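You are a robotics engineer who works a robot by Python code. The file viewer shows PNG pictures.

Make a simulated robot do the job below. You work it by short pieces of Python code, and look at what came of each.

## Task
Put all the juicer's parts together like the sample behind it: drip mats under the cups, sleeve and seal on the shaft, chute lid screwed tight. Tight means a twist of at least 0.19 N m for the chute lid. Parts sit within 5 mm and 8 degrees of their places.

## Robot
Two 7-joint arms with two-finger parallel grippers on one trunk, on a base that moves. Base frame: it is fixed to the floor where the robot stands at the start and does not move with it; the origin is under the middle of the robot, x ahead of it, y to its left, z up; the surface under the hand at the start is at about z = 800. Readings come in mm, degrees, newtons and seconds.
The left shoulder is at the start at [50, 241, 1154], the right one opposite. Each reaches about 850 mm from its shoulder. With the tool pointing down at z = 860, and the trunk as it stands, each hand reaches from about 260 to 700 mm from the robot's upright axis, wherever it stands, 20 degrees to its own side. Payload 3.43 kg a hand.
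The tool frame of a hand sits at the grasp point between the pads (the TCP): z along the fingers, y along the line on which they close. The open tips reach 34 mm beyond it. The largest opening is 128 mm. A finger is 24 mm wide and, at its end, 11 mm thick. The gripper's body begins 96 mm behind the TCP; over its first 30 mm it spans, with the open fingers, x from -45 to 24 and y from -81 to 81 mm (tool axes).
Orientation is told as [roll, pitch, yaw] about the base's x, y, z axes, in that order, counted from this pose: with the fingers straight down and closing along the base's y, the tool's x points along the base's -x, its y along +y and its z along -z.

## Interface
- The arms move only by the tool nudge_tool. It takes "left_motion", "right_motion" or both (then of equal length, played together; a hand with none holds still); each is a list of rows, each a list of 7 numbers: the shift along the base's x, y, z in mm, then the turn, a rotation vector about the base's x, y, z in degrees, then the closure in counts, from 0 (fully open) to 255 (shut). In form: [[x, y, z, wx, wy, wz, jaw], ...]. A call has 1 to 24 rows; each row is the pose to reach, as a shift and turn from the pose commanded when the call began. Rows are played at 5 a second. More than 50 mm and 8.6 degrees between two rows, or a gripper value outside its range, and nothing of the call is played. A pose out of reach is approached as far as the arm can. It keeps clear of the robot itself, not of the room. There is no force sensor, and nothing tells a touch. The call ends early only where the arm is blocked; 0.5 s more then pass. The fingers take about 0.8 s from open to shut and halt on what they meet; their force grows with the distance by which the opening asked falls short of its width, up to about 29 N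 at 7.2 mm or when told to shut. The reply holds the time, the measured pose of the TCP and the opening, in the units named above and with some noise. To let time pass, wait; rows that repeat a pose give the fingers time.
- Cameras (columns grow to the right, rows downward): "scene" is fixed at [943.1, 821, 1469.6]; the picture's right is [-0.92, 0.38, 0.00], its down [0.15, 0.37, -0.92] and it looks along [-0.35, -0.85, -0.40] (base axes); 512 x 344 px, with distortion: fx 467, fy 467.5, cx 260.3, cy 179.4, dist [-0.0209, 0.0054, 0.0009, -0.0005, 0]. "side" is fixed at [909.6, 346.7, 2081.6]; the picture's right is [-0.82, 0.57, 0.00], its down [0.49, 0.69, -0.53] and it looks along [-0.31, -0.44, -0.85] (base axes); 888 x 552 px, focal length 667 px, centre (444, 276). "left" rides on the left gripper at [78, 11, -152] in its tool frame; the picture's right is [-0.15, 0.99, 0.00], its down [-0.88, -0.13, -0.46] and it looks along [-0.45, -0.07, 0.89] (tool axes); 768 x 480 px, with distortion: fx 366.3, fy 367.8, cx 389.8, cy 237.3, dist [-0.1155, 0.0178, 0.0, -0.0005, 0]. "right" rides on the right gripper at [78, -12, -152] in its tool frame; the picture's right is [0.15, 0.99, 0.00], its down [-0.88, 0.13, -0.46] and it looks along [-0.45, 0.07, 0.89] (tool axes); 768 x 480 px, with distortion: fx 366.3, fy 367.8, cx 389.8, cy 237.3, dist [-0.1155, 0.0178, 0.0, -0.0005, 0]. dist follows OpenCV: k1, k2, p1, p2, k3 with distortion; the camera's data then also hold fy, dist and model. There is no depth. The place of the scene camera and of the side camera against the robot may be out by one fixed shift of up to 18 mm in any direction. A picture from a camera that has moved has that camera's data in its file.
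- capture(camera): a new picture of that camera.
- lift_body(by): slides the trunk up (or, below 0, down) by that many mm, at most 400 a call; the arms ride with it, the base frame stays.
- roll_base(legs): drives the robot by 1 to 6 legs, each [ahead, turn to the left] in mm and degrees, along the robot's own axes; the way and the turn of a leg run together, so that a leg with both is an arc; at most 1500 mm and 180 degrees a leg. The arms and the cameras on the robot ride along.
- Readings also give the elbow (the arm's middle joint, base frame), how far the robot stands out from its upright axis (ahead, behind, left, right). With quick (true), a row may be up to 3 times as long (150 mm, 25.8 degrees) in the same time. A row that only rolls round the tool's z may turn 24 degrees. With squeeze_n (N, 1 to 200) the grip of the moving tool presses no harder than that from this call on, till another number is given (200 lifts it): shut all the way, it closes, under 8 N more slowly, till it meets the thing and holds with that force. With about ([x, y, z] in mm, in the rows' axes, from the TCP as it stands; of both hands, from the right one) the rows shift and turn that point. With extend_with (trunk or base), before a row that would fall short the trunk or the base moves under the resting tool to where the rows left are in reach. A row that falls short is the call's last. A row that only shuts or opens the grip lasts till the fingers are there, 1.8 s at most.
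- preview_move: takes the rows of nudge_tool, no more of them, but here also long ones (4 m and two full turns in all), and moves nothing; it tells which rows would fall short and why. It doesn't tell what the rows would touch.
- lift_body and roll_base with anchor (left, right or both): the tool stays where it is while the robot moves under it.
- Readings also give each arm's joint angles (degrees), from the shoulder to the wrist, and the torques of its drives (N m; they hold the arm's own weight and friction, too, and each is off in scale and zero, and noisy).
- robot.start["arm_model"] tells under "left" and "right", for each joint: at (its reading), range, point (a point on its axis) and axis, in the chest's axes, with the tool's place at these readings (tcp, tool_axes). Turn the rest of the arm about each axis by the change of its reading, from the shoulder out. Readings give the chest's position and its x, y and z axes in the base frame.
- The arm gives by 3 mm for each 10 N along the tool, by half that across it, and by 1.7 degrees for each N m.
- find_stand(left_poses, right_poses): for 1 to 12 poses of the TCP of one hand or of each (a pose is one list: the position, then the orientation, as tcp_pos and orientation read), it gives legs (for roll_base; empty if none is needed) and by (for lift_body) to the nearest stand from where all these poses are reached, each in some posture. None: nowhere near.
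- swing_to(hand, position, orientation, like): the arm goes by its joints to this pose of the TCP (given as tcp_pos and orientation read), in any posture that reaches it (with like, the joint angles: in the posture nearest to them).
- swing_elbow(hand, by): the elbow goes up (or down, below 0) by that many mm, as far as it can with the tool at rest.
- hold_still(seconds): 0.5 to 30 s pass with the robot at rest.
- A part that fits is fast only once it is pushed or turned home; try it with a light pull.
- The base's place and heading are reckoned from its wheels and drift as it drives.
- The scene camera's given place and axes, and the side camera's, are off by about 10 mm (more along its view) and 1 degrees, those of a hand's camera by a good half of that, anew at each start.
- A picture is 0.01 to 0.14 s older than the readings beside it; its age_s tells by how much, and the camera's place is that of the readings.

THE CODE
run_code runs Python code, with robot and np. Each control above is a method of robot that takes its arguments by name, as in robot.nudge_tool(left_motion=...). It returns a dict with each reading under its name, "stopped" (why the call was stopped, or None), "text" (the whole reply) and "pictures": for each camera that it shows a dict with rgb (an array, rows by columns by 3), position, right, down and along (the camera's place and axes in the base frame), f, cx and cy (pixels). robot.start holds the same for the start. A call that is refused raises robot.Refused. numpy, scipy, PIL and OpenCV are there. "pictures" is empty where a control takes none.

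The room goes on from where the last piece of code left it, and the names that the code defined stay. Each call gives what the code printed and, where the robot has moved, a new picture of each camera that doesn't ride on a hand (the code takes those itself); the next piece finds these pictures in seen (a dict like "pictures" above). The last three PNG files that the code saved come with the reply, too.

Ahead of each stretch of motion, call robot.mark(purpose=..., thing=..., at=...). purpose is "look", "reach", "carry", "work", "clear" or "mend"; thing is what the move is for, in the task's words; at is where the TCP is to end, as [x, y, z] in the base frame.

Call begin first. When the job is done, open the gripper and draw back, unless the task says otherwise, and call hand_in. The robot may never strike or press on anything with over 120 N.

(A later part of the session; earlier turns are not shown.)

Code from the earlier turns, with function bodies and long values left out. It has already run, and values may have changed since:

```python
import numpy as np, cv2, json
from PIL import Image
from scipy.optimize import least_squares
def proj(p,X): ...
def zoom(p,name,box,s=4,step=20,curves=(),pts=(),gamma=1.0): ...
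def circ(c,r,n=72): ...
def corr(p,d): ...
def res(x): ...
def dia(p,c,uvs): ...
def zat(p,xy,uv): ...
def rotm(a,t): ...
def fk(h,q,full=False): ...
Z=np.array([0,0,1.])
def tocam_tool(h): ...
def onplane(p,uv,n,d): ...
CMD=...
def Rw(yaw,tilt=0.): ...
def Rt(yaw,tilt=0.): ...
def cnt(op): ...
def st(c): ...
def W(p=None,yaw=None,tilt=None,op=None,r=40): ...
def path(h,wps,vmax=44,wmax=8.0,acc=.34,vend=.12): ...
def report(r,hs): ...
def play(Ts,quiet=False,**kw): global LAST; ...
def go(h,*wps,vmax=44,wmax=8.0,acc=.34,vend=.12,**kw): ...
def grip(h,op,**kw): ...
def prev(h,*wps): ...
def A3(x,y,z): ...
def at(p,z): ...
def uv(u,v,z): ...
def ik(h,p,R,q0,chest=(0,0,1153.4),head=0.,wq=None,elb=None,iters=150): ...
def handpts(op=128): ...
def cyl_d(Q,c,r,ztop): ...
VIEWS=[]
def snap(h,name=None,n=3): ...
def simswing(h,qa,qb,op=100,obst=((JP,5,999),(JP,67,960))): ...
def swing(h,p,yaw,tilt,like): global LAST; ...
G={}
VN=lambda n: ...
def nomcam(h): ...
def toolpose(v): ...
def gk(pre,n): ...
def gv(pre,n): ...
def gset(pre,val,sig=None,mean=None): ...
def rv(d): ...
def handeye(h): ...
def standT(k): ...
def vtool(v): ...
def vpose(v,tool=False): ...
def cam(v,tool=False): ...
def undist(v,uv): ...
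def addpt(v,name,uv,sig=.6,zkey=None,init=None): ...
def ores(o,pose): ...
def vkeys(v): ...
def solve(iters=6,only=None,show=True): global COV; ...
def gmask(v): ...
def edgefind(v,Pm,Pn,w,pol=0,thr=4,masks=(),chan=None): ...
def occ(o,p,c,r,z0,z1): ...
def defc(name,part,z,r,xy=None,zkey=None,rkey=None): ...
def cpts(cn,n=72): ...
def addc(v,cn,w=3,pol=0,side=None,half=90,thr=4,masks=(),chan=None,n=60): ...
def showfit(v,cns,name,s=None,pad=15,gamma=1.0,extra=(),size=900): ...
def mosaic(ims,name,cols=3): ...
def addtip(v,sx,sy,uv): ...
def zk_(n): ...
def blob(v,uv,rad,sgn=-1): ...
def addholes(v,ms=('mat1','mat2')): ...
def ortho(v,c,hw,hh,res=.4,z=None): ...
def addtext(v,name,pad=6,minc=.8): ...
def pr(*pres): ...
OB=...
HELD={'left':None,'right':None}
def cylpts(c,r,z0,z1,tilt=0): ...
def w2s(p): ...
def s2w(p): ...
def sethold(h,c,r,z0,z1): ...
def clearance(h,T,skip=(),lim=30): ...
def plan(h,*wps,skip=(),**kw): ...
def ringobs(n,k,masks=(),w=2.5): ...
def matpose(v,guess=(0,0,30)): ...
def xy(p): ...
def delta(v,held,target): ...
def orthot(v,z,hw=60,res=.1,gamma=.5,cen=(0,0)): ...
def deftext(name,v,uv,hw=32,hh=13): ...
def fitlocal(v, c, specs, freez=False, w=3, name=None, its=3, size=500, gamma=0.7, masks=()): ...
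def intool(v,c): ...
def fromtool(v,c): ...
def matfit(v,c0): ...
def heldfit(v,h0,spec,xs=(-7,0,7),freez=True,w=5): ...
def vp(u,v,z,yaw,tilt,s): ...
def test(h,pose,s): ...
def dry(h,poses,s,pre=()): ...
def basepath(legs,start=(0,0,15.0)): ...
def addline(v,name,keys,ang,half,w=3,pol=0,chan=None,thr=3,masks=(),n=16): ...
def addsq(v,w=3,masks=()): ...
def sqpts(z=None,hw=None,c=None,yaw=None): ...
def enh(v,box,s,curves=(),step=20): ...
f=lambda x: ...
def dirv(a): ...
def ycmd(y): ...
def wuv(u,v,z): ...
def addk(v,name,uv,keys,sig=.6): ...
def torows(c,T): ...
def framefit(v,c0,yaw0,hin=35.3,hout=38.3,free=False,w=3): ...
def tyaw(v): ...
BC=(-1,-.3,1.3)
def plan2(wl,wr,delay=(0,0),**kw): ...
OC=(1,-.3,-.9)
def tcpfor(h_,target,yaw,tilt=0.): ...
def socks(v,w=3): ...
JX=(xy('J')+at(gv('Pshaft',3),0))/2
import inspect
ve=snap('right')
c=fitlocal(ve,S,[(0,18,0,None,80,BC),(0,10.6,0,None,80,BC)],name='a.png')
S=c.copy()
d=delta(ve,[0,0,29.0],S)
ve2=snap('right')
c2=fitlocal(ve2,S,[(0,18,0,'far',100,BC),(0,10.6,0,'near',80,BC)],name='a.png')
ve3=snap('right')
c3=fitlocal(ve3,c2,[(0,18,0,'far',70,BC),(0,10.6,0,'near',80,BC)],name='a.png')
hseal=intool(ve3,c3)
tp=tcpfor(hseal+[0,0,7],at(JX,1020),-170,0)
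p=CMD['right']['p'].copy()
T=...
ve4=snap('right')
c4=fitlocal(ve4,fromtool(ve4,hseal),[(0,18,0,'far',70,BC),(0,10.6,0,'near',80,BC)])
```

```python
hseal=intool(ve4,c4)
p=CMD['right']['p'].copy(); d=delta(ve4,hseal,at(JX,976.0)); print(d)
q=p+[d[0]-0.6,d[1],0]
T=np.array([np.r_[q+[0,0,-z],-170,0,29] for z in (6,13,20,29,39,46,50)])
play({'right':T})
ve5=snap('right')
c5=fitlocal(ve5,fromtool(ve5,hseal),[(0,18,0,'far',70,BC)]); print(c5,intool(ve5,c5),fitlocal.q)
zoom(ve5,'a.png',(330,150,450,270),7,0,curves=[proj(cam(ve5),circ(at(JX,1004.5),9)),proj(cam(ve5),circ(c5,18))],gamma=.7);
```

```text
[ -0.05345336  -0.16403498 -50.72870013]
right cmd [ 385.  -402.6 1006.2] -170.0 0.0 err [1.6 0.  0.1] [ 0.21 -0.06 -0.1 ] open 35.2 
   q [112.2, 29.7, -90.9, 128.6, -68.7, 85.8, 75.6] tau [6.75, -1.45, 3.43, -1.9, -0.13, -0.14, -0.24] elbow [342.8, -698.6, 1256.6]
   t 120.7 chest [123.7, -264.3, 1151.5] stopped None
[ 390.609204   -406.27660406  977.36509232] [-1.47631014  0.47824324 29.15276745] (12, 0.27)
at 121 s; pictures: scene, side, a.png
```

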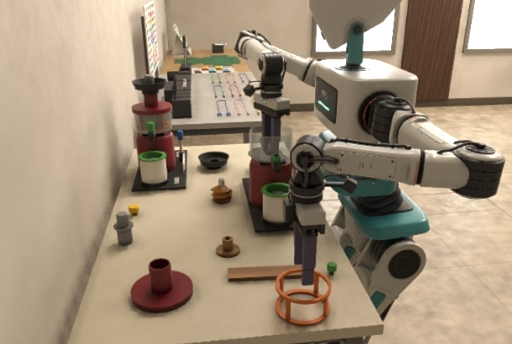

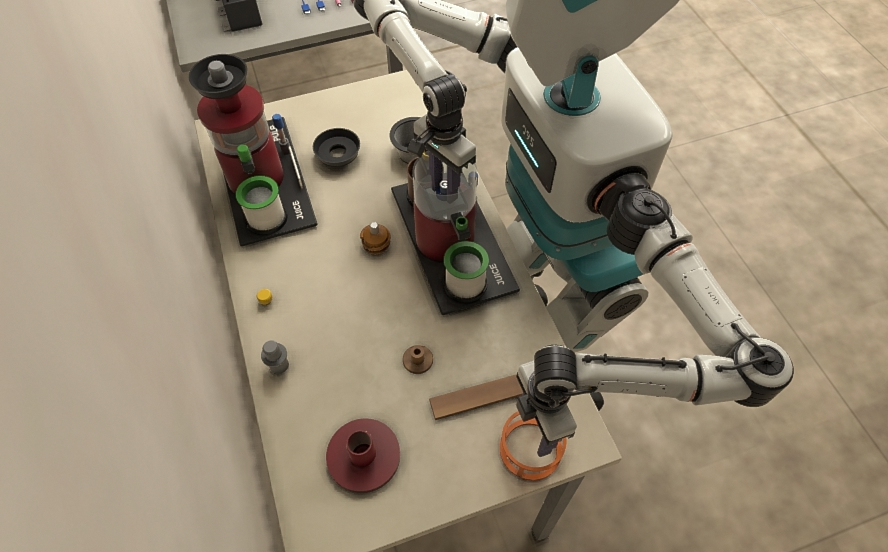

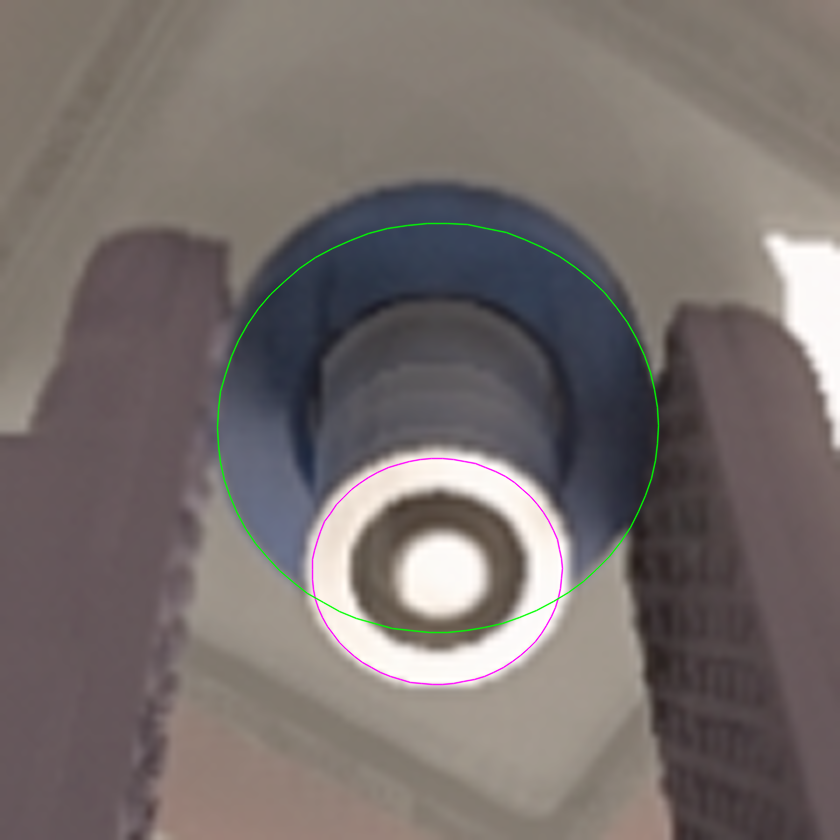

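```python
p=CMD['right']['p'].copy()
robot.mark(purpose='work',thing='press the seal home',at=list(np.round(p+[0,0,-2.5],1)))
play({'right':np.array([np.r_[p+[-0.5,0,-2.5],-170,0,29]])})
robot.mark(purpose='clear',thing='seal',at=list(np.round(p+[0,0,-2.5],1)))
grip('right',52)
HELD['right']=None
ve6=snap('right')
zoom(ve6,'a.png',(330,150,450,270),7,0,curves=[proj(cam(ve6),circ(at(JX,1004.5),9)),proj(cam(ve6),circ(at(JX,976),18))],gamma=.7);
print(gv('Pstrainer',3))
vl=snap('left'); Image.fromarray(enh(vl['rgb']) if False else vl['rgb']).save('b.png')
zoom(ve4,'c.png',(520,220,650,345),7,0,curves=[proj(cam(ve4),circ(gv('Pstrainer',3),60))],gamma=.6);
```

```text
right cmd [ 384.5 -402.6 1003.7] -170.0 0.0 err [2.  0.  2.6] [ 0.23 -0.16 -0.1 ] open 35.2 
   q [112.2, 29.9, -90.9, 128.7, -68.8, 85.8, 75.6] tau [5.62, -1.3, 2.07, -0.88, -0.09, 0.12, -0.1] elbow [344.1, -701.6, 1258.1]
   t 121.1 chest [123.4, -264.0, 1151.5] stopped None
right cmd [ 384.5 -402.6 1003.7] -170.0 0.0 err [0.5 0.7 1.6] [ 0.07 -0.39 -0.1 ] open 52.1 
   q [112.2, 29.8, -91.1, 129.1, -69.0, 85.6, 76.1] tau [6.96, -1.4, 2.92, -1.57, 0.09, 0.16, -0.11] elbow [341.7, -700.3, 1254.9]
   t 121.9 chest [123.7, -264.1, 1151.3] stopped None
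[ 296.94614436 -677.13036179  867.95801739]
at 122 s; pictures: scene, side, a.png, b.png, c.png
```

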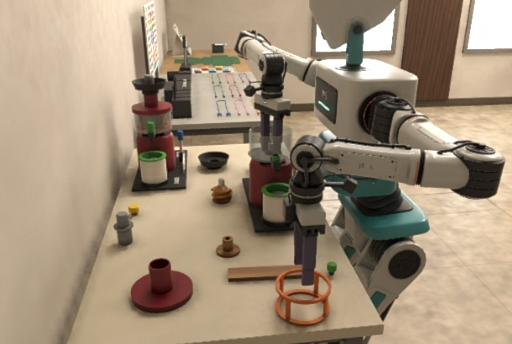

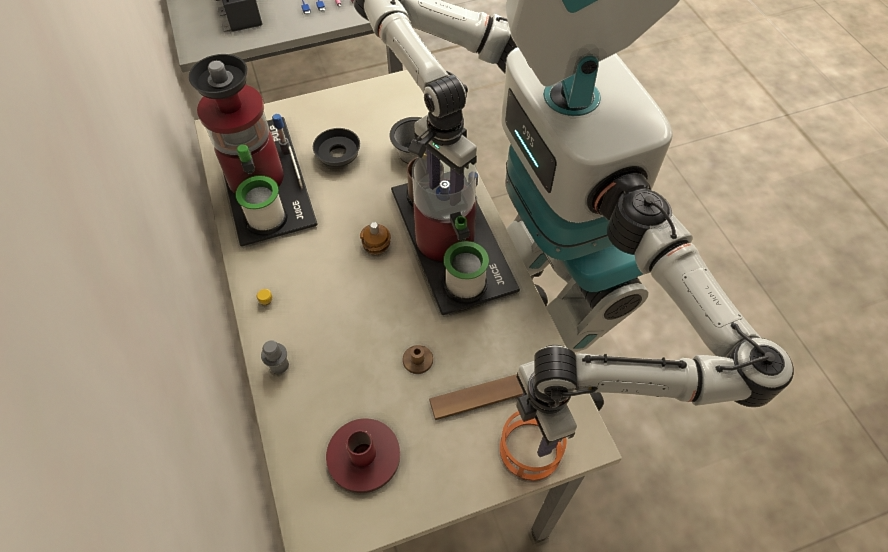

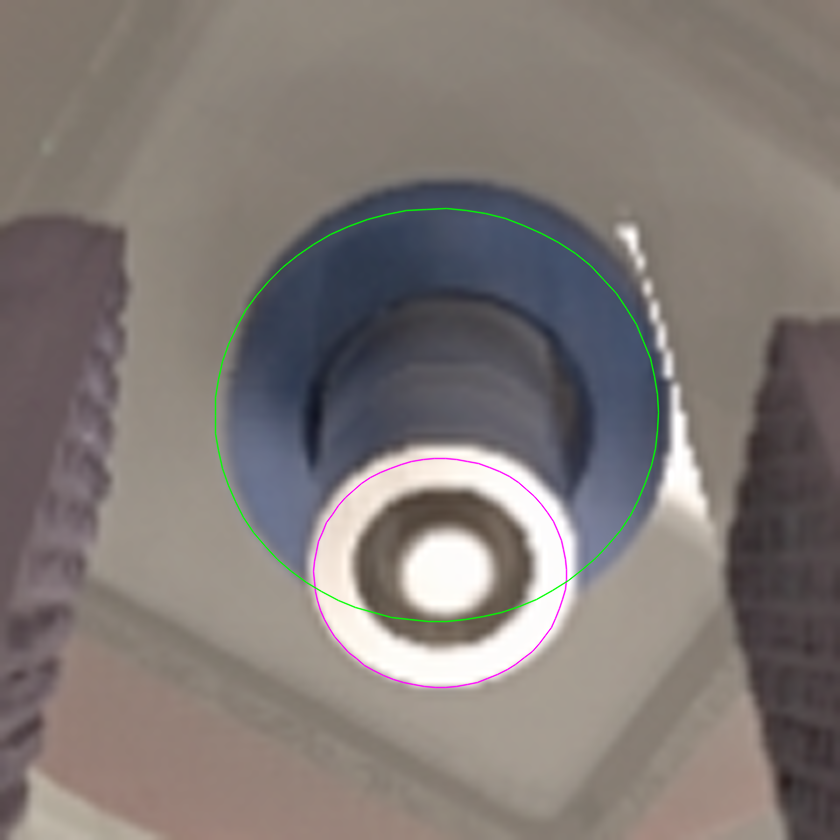

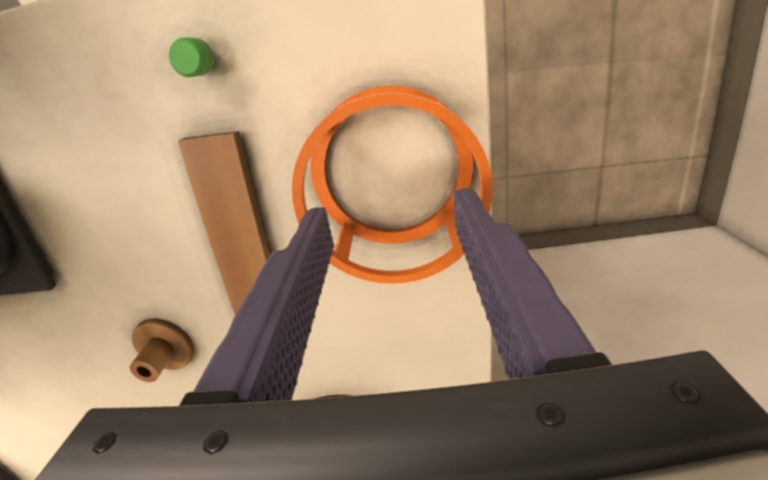

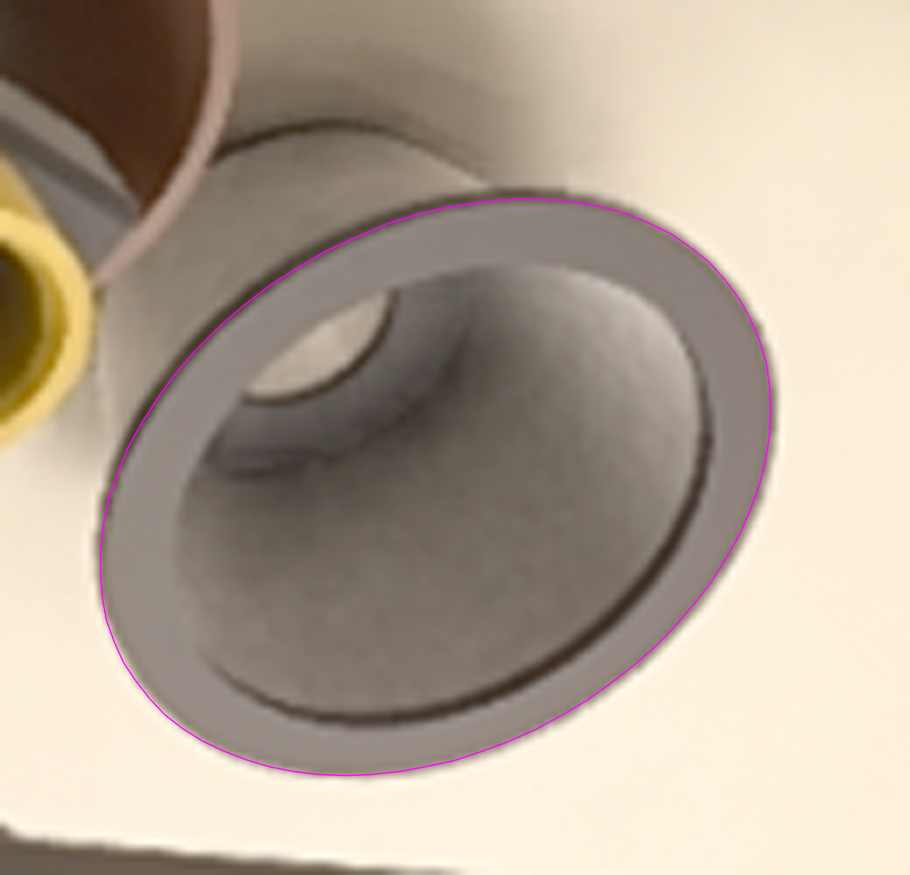

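```python
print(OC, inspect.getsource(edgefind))
vside=snap('side'); vsc=snap('scene')
C0=np.array([538,97.5,858.])
def cagec(v,c,ro=60,ri=53.5,zb=800.5):
    return [proj(cam(v),circ(c,ro)),proj(cam(v),circ(c,ri)),proj(cam(v),circ(at(c,zb),ro))]
zoom(vl,'a.png',(280,75,505,295),4.2,0,curves=cagec(vl,C0));
zoom(vside,'b.png',(492,400,575,490),10,0,curves=cagec(vside,C0));
zoom(vsc,'c.png',(268,260,338,330),12,0,curves=cagec(vsc,C0));
```

```text
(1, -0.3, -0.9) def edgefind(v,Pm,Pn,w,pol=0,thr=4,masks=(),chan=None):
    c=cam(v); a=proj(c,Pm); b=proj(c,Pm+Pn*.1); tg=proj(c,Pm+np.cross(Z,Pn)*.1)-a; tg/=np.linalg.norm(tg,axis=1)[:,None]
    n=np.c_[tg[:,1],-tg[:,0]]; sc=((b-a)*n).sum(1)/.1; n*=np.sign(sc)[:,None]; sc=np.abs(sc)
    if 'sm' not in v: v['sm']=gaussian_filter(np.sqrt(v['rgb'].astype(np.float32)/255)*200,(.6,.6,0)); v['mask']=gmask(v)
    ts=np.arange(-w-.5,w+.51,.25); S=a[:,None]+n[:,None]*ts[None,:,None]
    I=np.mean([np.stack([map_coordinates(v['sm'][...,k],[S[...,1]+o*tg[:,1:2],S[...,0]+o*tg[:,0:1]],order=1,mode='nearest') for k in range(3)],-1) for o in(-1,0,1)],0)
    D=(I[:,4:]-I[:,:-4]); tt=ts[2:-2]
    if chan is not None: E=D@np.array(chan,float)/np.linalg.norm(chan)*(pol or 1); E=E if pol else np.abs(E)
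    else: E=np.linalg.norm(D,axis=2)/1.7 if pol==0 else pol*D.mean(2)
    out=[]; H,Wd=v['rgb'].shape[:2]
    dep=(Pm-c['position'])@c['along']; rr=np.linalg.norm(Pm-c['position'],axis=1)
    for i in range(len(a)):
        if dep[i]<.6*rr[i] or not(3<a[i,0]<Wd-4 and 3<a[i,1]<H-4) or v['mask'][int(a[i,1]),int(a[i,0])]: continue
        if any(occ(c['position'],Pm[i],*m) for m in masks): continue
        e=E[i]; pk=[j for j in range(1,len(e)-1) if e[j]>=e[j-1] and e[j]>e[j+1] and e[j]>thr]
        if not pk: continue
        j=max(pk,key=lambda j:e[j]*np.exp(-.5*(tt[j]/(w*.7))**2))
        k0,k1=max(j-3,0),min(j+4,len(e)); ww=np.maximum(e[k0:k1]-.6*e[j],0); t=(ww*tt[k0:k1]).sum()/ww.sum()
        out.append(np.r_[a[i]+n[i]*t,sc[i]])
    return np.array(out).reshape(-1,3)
at 122 s; pictures: a.png, b.png, c.png
```

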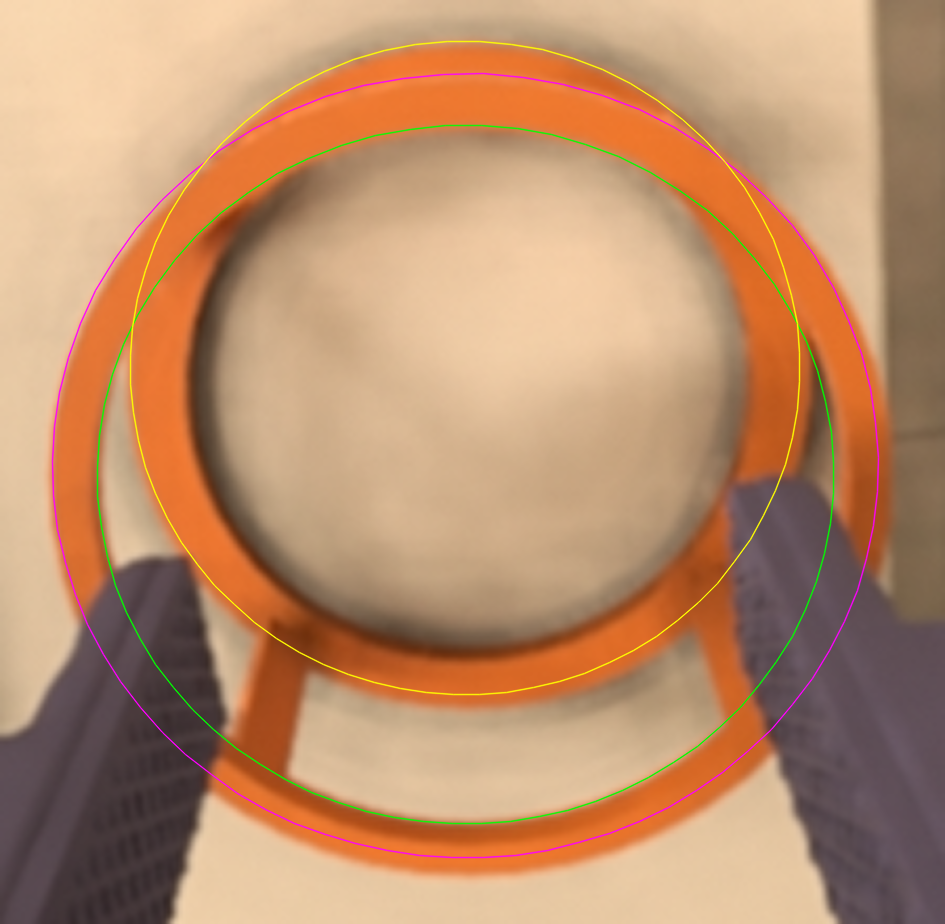

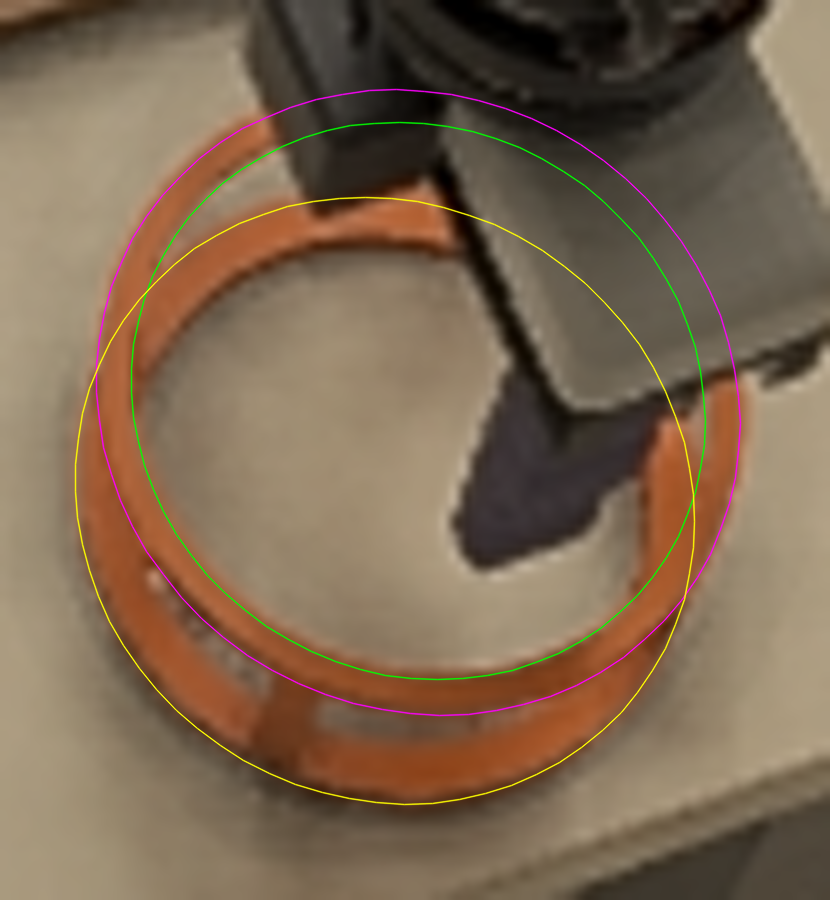

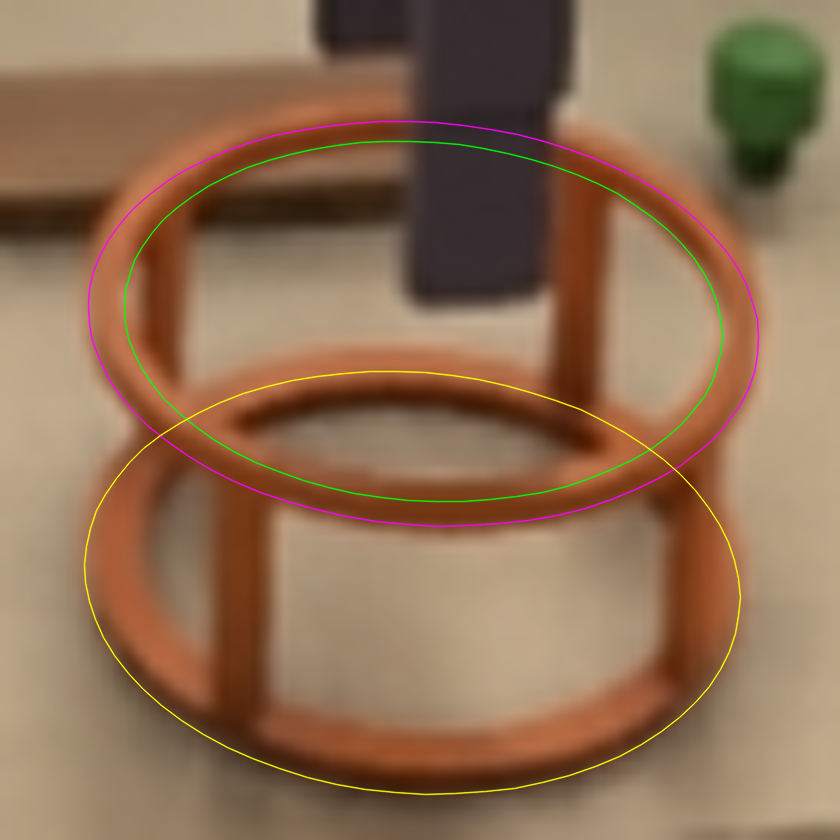

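```python
def multifit(views,x0,model,specs,its=3,w=3,prior=None):
    # model(x)->dict name:(centre,r); specs: (view,name,pol,side,half,chan)
    x=np.array(x0,float)
    for it in range(its):
        M=model(x); E=[]
        for v,nm,pol,side,half,chan in specs:
            c,rr=M[nm]; t,Rc=vpose(v); a=np.linspace(0,2*np.pi,72,endpoint=False); N=np.c_[np.cos(a),np.sin(a),0*a]
            if side:
                d=t[:2]-c[:2]; d/=np.linalg.norm(d); N=N[(N[:,:2]@d)*(1 if side=='near' else -1)>np.cos(np.radians(half))]
            e=edgefind(v,c+N*rr,N,w if it==0 else max(w/2,1.5),pol,2.5,(),chan)
            if len(e): E.append((nm,t,undist(v,e[:,:2])@Rc,e,v))
        def f(x):
            M=model(x); o=[]
            for nm,t,d,e,v in E:
                c,rr=M[nm]; Q=t+d*((c[2]-t[2])/d[:,2])[:,None]; o+=list((np.hypot(Q[:,0]-c[0],Q[:,1]-c[1])-rr)*e[:,2])
            if prior is not None: o+=list((x-np.array(x0))/np.array(prior))
            return np.array(o)
        s=least_squares(f,x,loss='cauchy',f_scale=.6); x=s.x
    multifit.E=E; print(len(s.fun),round(float(np.median(np.abs(s.fun))),2),np.round(x,1)); return x
def showm(v,model,x,name,size=800,gamma=.8):
    M=model(x); cs=[proj(cam(v),circ(*m)) for m in M.values()]; A=np.vstack(cs); box=np.r_[np.maximum(A.min(0)-8,0),np.minimum(A.max(0)+8,v['rgb'].shape[1::-1])]
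    P=[e[3][:,:2] for e in multifit.E if e[4] is v]
    return zoom(v['rgb'],name,box,min(size/(box[2]-box[0]),size/(box[3]-box[1]),12),0,curves=cs,pts=np.vstack(P) if P else (),gamma=gamma)
def cagem(x):
    c=np.array(x[:3]); return dict(to=(c,x[3]),ti=(c,x[4]),bi=(c-x[5]*Z,x[4]),bo=(c-x[5]*Z,x[3]),lo=(at(c,805.5),x[3]),li=(at(c,805.5),x[6]))
sp=[(vl,'to',-1,'far',120,OC),(vl,'bi',1,'far',80,OC),(vl,'lo',-1,'far',80,OC),(vl,'ti',1,'near',40,OC),(vl,'li',1,'near',100,OC),
    (vsc,'to',-1,'far',100,OC),(vsc,'ti',1,'near',50,OC),(vsc,'bo',-1,'near',50,OC),(vsc,'bi',1,'far',50,OC),(vside,'to',-1,'far',100,OC),(vside,'ti',1,'near',70,OC)]
xc=multifit(None,[538.5,98.3,862,60,54,6,50],cagem,sp,prior=[10,10,10,5,5,3,5])
showm(vl,cagem,xc,'a.png');showm(vsc,cagem,xc,'b.png');
```

```text
240 0.21 [538.4  98.2 862.5  59.9  53.7   5.   48.9]
at 122 s; pictures: a.png, b.png
```

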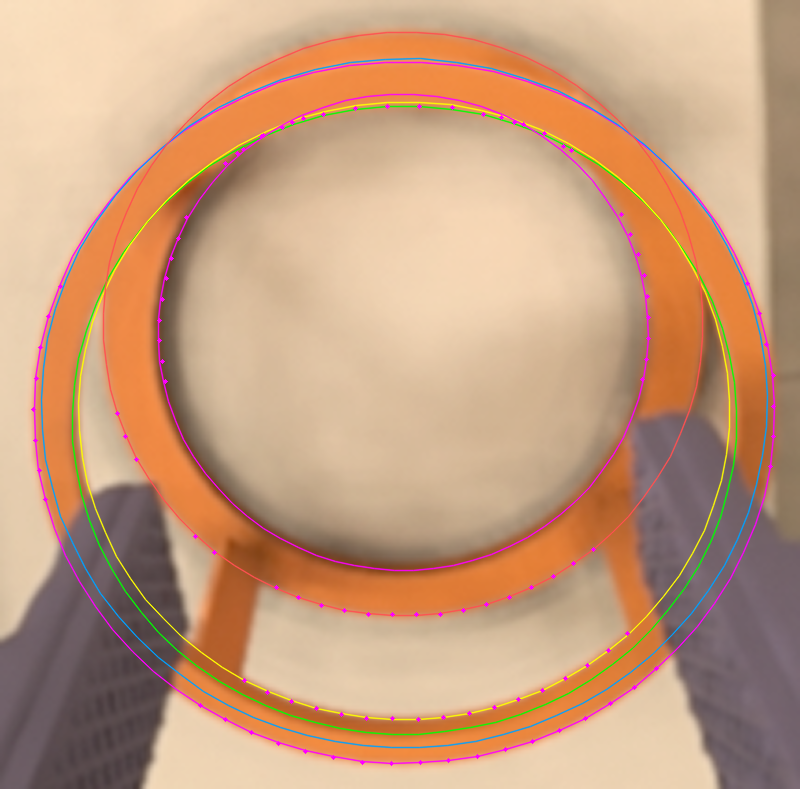

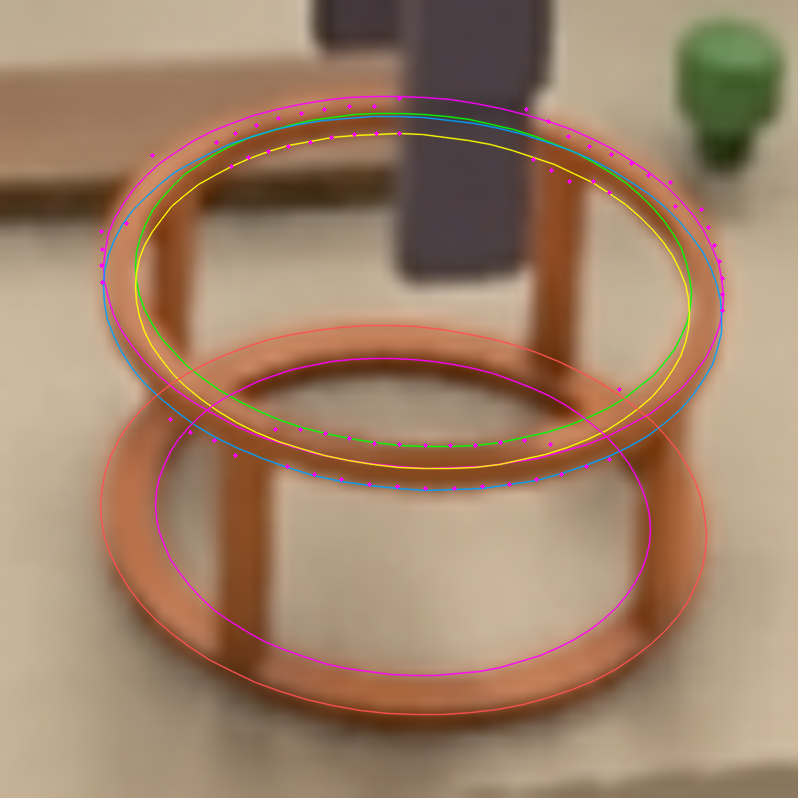

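```python
print([k for k in G if k.startswith('SJ') or k.startswith('J')], G.get('SJ.yaw'), G.get('J.yaw'))
SJ=at(xy('SJ'),0); print(SJ)
def sc_(v):
    return [proj(cam(v),circ(at(SJ,z),60)) for z in (970,1032)]
zoom(vsc,'a.png',(125,90,185,160),13,0,gamma=.7);
zoom(vside,'b.png',(190,85,280,185),9,0,gamma=.7);
allv=[v for v in VIEWS.values()] if 'VIEWS' in globals() and isinstance(VIEWS,dict) else None
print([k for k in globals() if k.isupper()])
```

```text
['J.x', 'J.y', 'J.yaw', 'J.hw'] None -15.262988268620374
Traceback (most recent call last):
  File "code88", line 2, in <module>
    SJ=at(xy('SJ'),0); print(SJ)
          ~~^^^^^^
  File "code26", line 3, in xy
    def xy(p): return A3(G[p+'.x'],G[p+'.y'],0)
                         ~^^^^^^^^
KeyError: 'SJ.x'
at 122 s; pictures: none, as the robot has not moved
```

```python
print([k for k in G if k.startswith('S')])
zoom(vsc,'a.png',(125,90,185,160),13,0,gamma=.7);
zoom(vside,'b.png',(190,85,280,185),9,0,gamma=.7);
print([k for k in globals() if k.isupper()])
```

```text
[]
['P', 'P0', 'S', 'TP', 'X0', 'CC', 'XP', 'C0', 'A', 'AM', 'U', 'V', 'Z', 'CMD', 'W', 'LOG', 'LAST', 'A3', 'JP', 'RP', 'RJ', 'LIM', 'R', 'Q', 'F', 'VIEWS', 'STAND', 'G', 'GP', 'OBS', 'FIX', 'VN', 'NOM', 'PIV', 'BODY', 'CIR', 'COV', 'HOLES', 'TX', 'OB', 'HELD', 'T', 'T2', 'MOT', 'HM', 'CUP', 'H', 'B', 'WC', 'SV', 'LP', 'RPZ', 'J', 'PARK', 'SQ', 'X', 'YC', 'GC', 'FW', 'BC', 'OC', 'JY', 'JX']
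at 122 s; pictures: a.png, b.png
```

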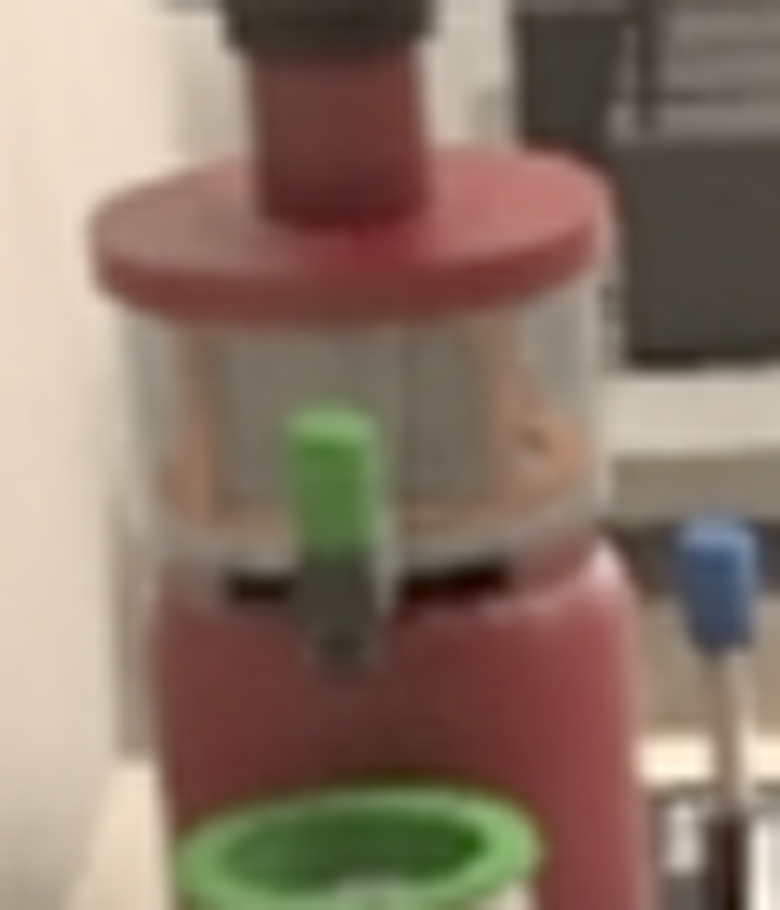

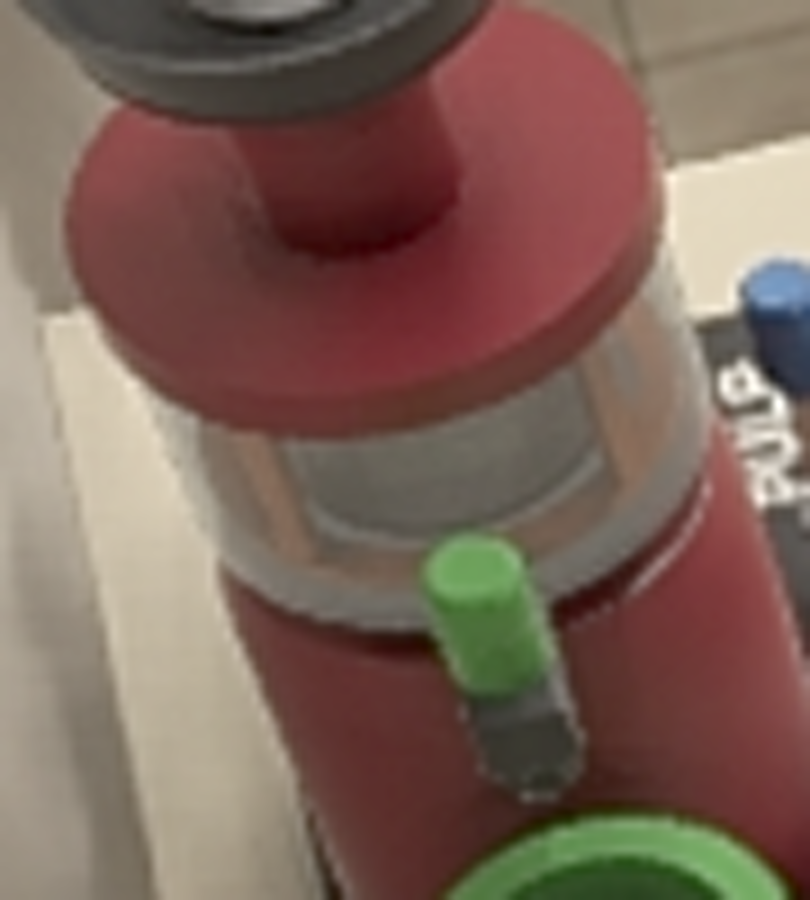

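```python
def raycyl(v,uv_,c,r,far=True):
    t,Rc=vpose(v); d=(undist(v,np.array([uv_],float))@Rc)[0]; o=t[:2]-c[:2]
    a=d[:2]@d[:2]; b=2*o@d[:2]; cc=o@o-r*r; s=(-b+(1 if far else -1)*np.sqrt(b*b-4*a*cc))/(2*a); P=t+d*s
    return np.degrees(np.arctan2(P[1]-c[1],P[0]-c[0])),P[2]
CG=xc[:3].copy()
print(raycyl(vl,(280+272/4.2,75+715/4.2),CG,56),raycyl(vl,(280+733/4.2,75+670/4.2),CG,56))
print(raycyl(vsc,(268+242/12,260+600/12),CG,57,False),raycyl(vsc,(268+580/12,260+300/12),CG,57,True))
print('tool yaw',tyaw(vl))
xs=multifit(None,[297,-677.1,868,60,48.5],lambda x:dict(o=(np.array(x[:3]),x[3]),i=(np.array(x[:3]),x[4])),[(ve4,'o',1,'far',100,None),(ve4,'i',0,'far',60,None),(vside,'o',1,'far',110,None),(vsc,'o',1,'far',60,None)],prior=[10,10,5,1,3])
STR=xs[:3].copy(); s=w2s(STR); print(s)
d=delta(vl,[0,0,22],CG); pl=CMD['left']['p']+d; print(d,pl)
p=CMD['right']['p'].copy()
Ts=plan2([W(pl,-14,0,66)],[W(p+[0,0,100],r=35),W([s[0]+30,s[1]+90,1090],-170,0,56,r=80),W([s[0],s[1],985],-170,0,56,r=30),W([s[0],s[1],945],-170,0,56)],delay=(5,0))
print(np.round(Ts['right']))
```

```text
(np.float64(-59.38178676088309), np.float64(837.522224649842)) (np.float64(28.788643622443324), np.float64(840.7840896266785))
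(np.float64(31.630708813673337), np.float64(830.9134761420129)) (np.float64(-151.72877981347833), np.float64(827.6550779426524))
tool yaw -14.881541062719783
112 0.07 [ 297.8 -676.6  870.    59.9   48.2]
[ 295.50285408 -674.82528741  869.96387644]
[  0.47852835   0.35639249 -39.71147906] [524.09224166 102.29670374 885.28852094]
13 rows: every row is in reach | near: {'left': {'cage': (0, 7.0)}, 'right': {'motor': (19, 0.0), 'square': (6, 0.0), 'shaft': (19, 0.0), 'bowl': (0, 0.0)}}
[[ 384. -403. 1018. -170.    0.   52.]
 [ 384. -403. 1048. -170.    0.   52.]
 [ 383. -408. 1090. -170.    0.   52.]
 [ 371. -445. 1100. -170.    0.   53.]
 [ 357. -486. 1097. -170.    0.   54.]
 [ 344. -527. 1094. -170.    0.   55.]
 [ 331. -567. 1083. -170.    0.   55.]
 [ 319. -603. 1062. -170.    0.   56.]
 [ 309. -633. 1033. -170.    0.   56.]
 [ 300. -661. 1001. -170.    0.   56.]
 [ 296. -675.  970. -170.    0.   56.]
 [ 296. -675.  950. -170.    0.   56.]
 [ 296. -675.  945. -170.    0.   56.]]
at 122 s; pictures: scene, side
```

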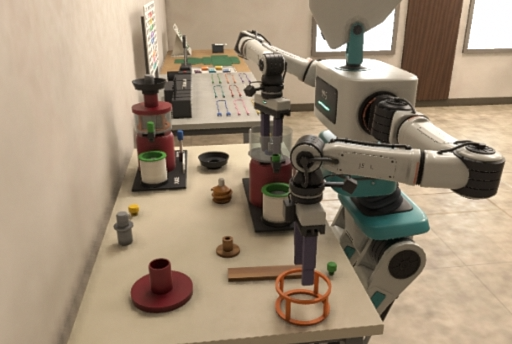

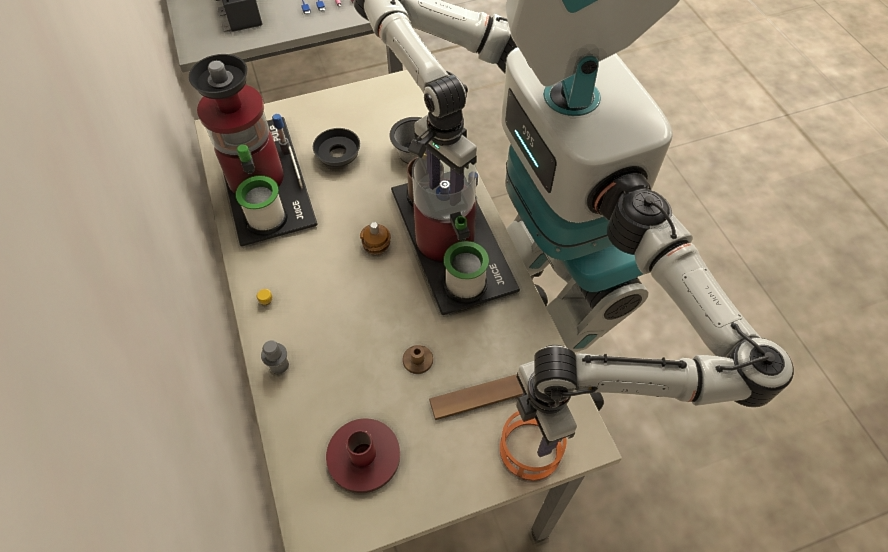

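```python
robot.mark(purpose='reach',thing='cage (left hand) and strainer (right hand)',at=list(np.round(pl,1)))
play(Ts)
vl2=snap('left'); vr=snap('right')
xc2=multifit(None,[*CG,60,53.8,5,49],cagem,[(vl2,'to',-1,'far',140,OC),(vl2,'bi',1,'far',80,OC),(vl2,'lo',-1,'far',80,OC),(vl2,'ti',1,'near',40,OC),(vl2,'li',1,'near',100,OC)],prior=[10,10,.5,.1,.3,.3,.3])
print(intool(vl2,xc2[:3]))
showm(vl2,cagem,xc2,'a.png')
Image.fromarray(vr['rgb']).save('b.png')
zoom(vr,'c.png',(280,90,510,310),4,0,curves=[proj(cam(vr),circ(STR,60)),proj(cam(vr),circ(STR,48.2))],gamma=.6);
```

```text
left cmd [524.1 102.3 885.3] -14.0 0.0 err [ 1.2  0.5 -1.6] [ 0.   0.  -0.1] open 65.8 
   q [90.3, 96.9, -95.8, 121.6, 87.0, -85.3, 23.2] tau [3.99, -0.67, 5.0, 0.71, 0.05, 0.07, -0.05] elbow [274.4, 267.5, 1147.9]
right cmd [ 295.5 -674.8  945. ] -170.0 0.0 err [-0.1  0.5 -1.4] [ 0.2   0.03 -0.1 ] open 55.9 
   q [97.5, 98.6, -89.2, 141.0, -84.1, 96.0, 20.3] tau [2.08, -1.54, 4.6, -0.46, 0.02, 0.09, -0.12] elbow [29.3, -810.7, 1145.5]
   t 124.8 chest [125.1, -264.4, 1149.3] stopped None
106 0.19 [538.4  98.2 862.6  59.8  53.9   5.7  49. ]
[ 0.2753369   0.93685397 21.69368622]
at 125 s; pictures: scene, side, a.png, b.png, c.png
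```

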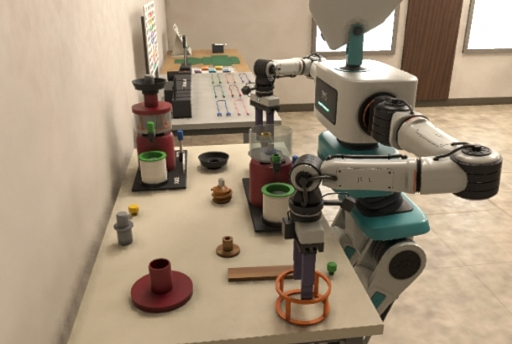

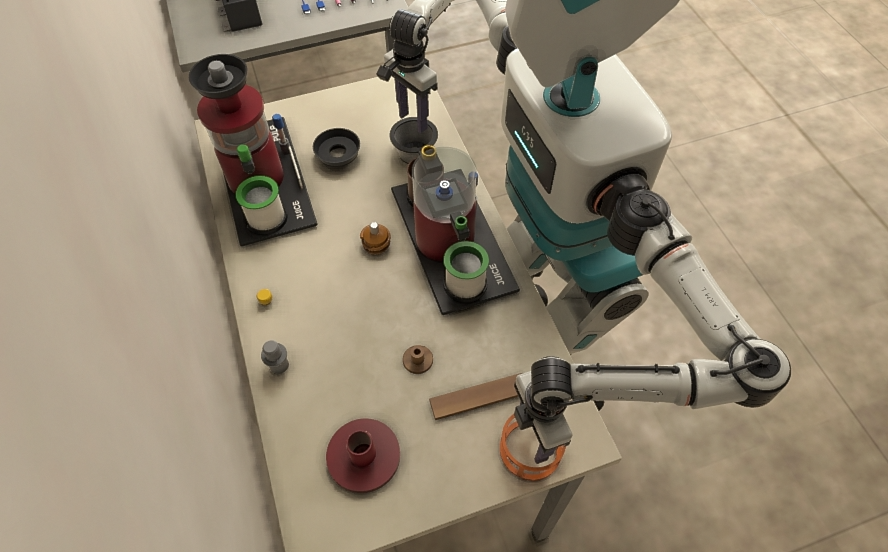

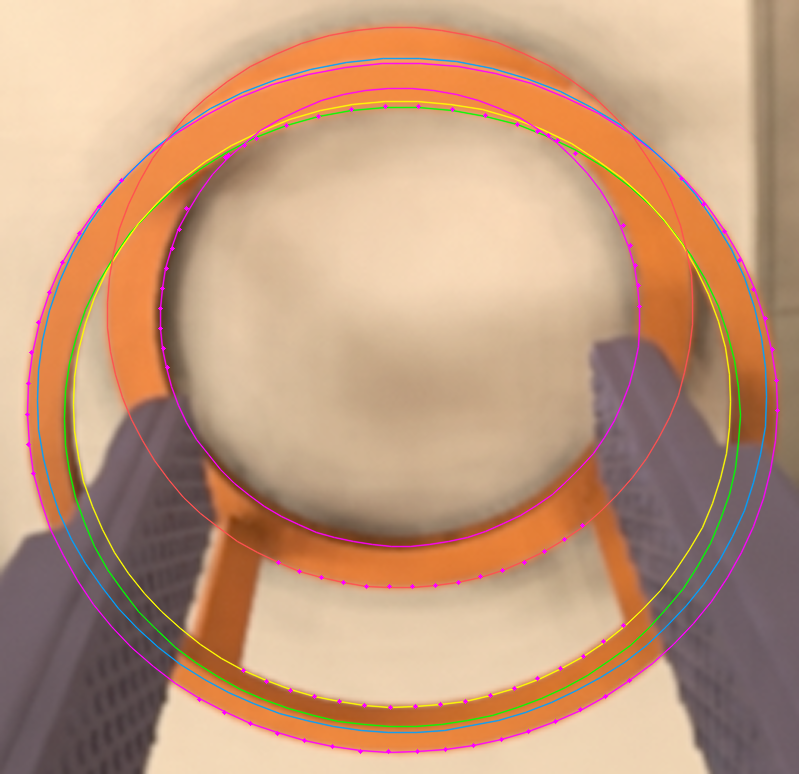

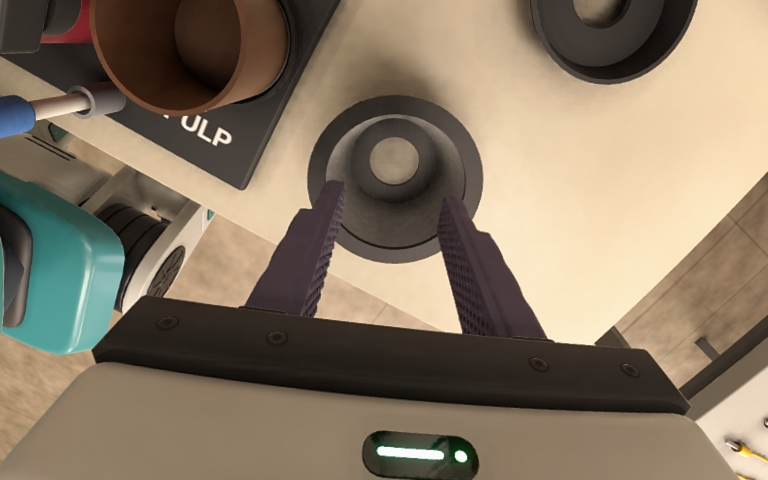

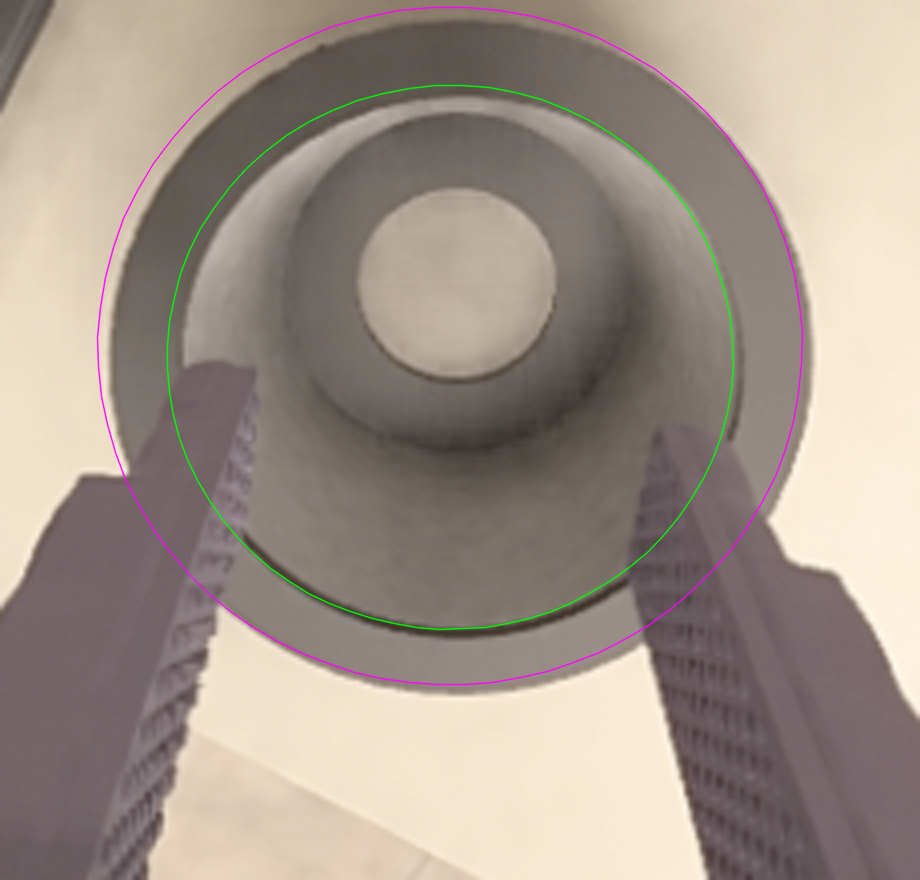

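```python
grip('left',93)
vl3=snap('left')
xc3=multifit(None,[*xc2[:3],60,53.8,5,49],cagem,[(vl3,'to',-1,'far',140,OC),(vl3,'bi',1,'far',80,OC),(vl3,'lo',-1,'far',80,OC),(vl3,'ti',1,'near',40,OC),(vl3,'li',1,'near',100,OC)],prior=[10,10,.5,.1,.3,.3,.3])
hcage=intool(vl3,xc3[:3]); print(hcage)
showm(vl3,cagem,xc3,'a.png');
```

```text
left cmd [524.1 102.3 885.3] -14.0 0.0 err [ 1.2  0.5 -1.7] [ 0.   0.  -0.1] open 85.5 
   q [90.2, 96.9, -95.8, 121.6, 86.9, -85.3, 23.2] tau [4.39, -0.53, 5.15, 0.74, 0.11, -0.02, -0.05] elbow [274.4, 267.5, 1147.9]
   t 130.0 chest [125.2, -264.4, 1149.4] stopped None
117 0.21 [538.3  97.3 862.6  59.8  53.9   5.7  48.9]
[ 0.24542521  0.01550743 21.65555237]
at 130 s; pictures: scene, side, a.png
```

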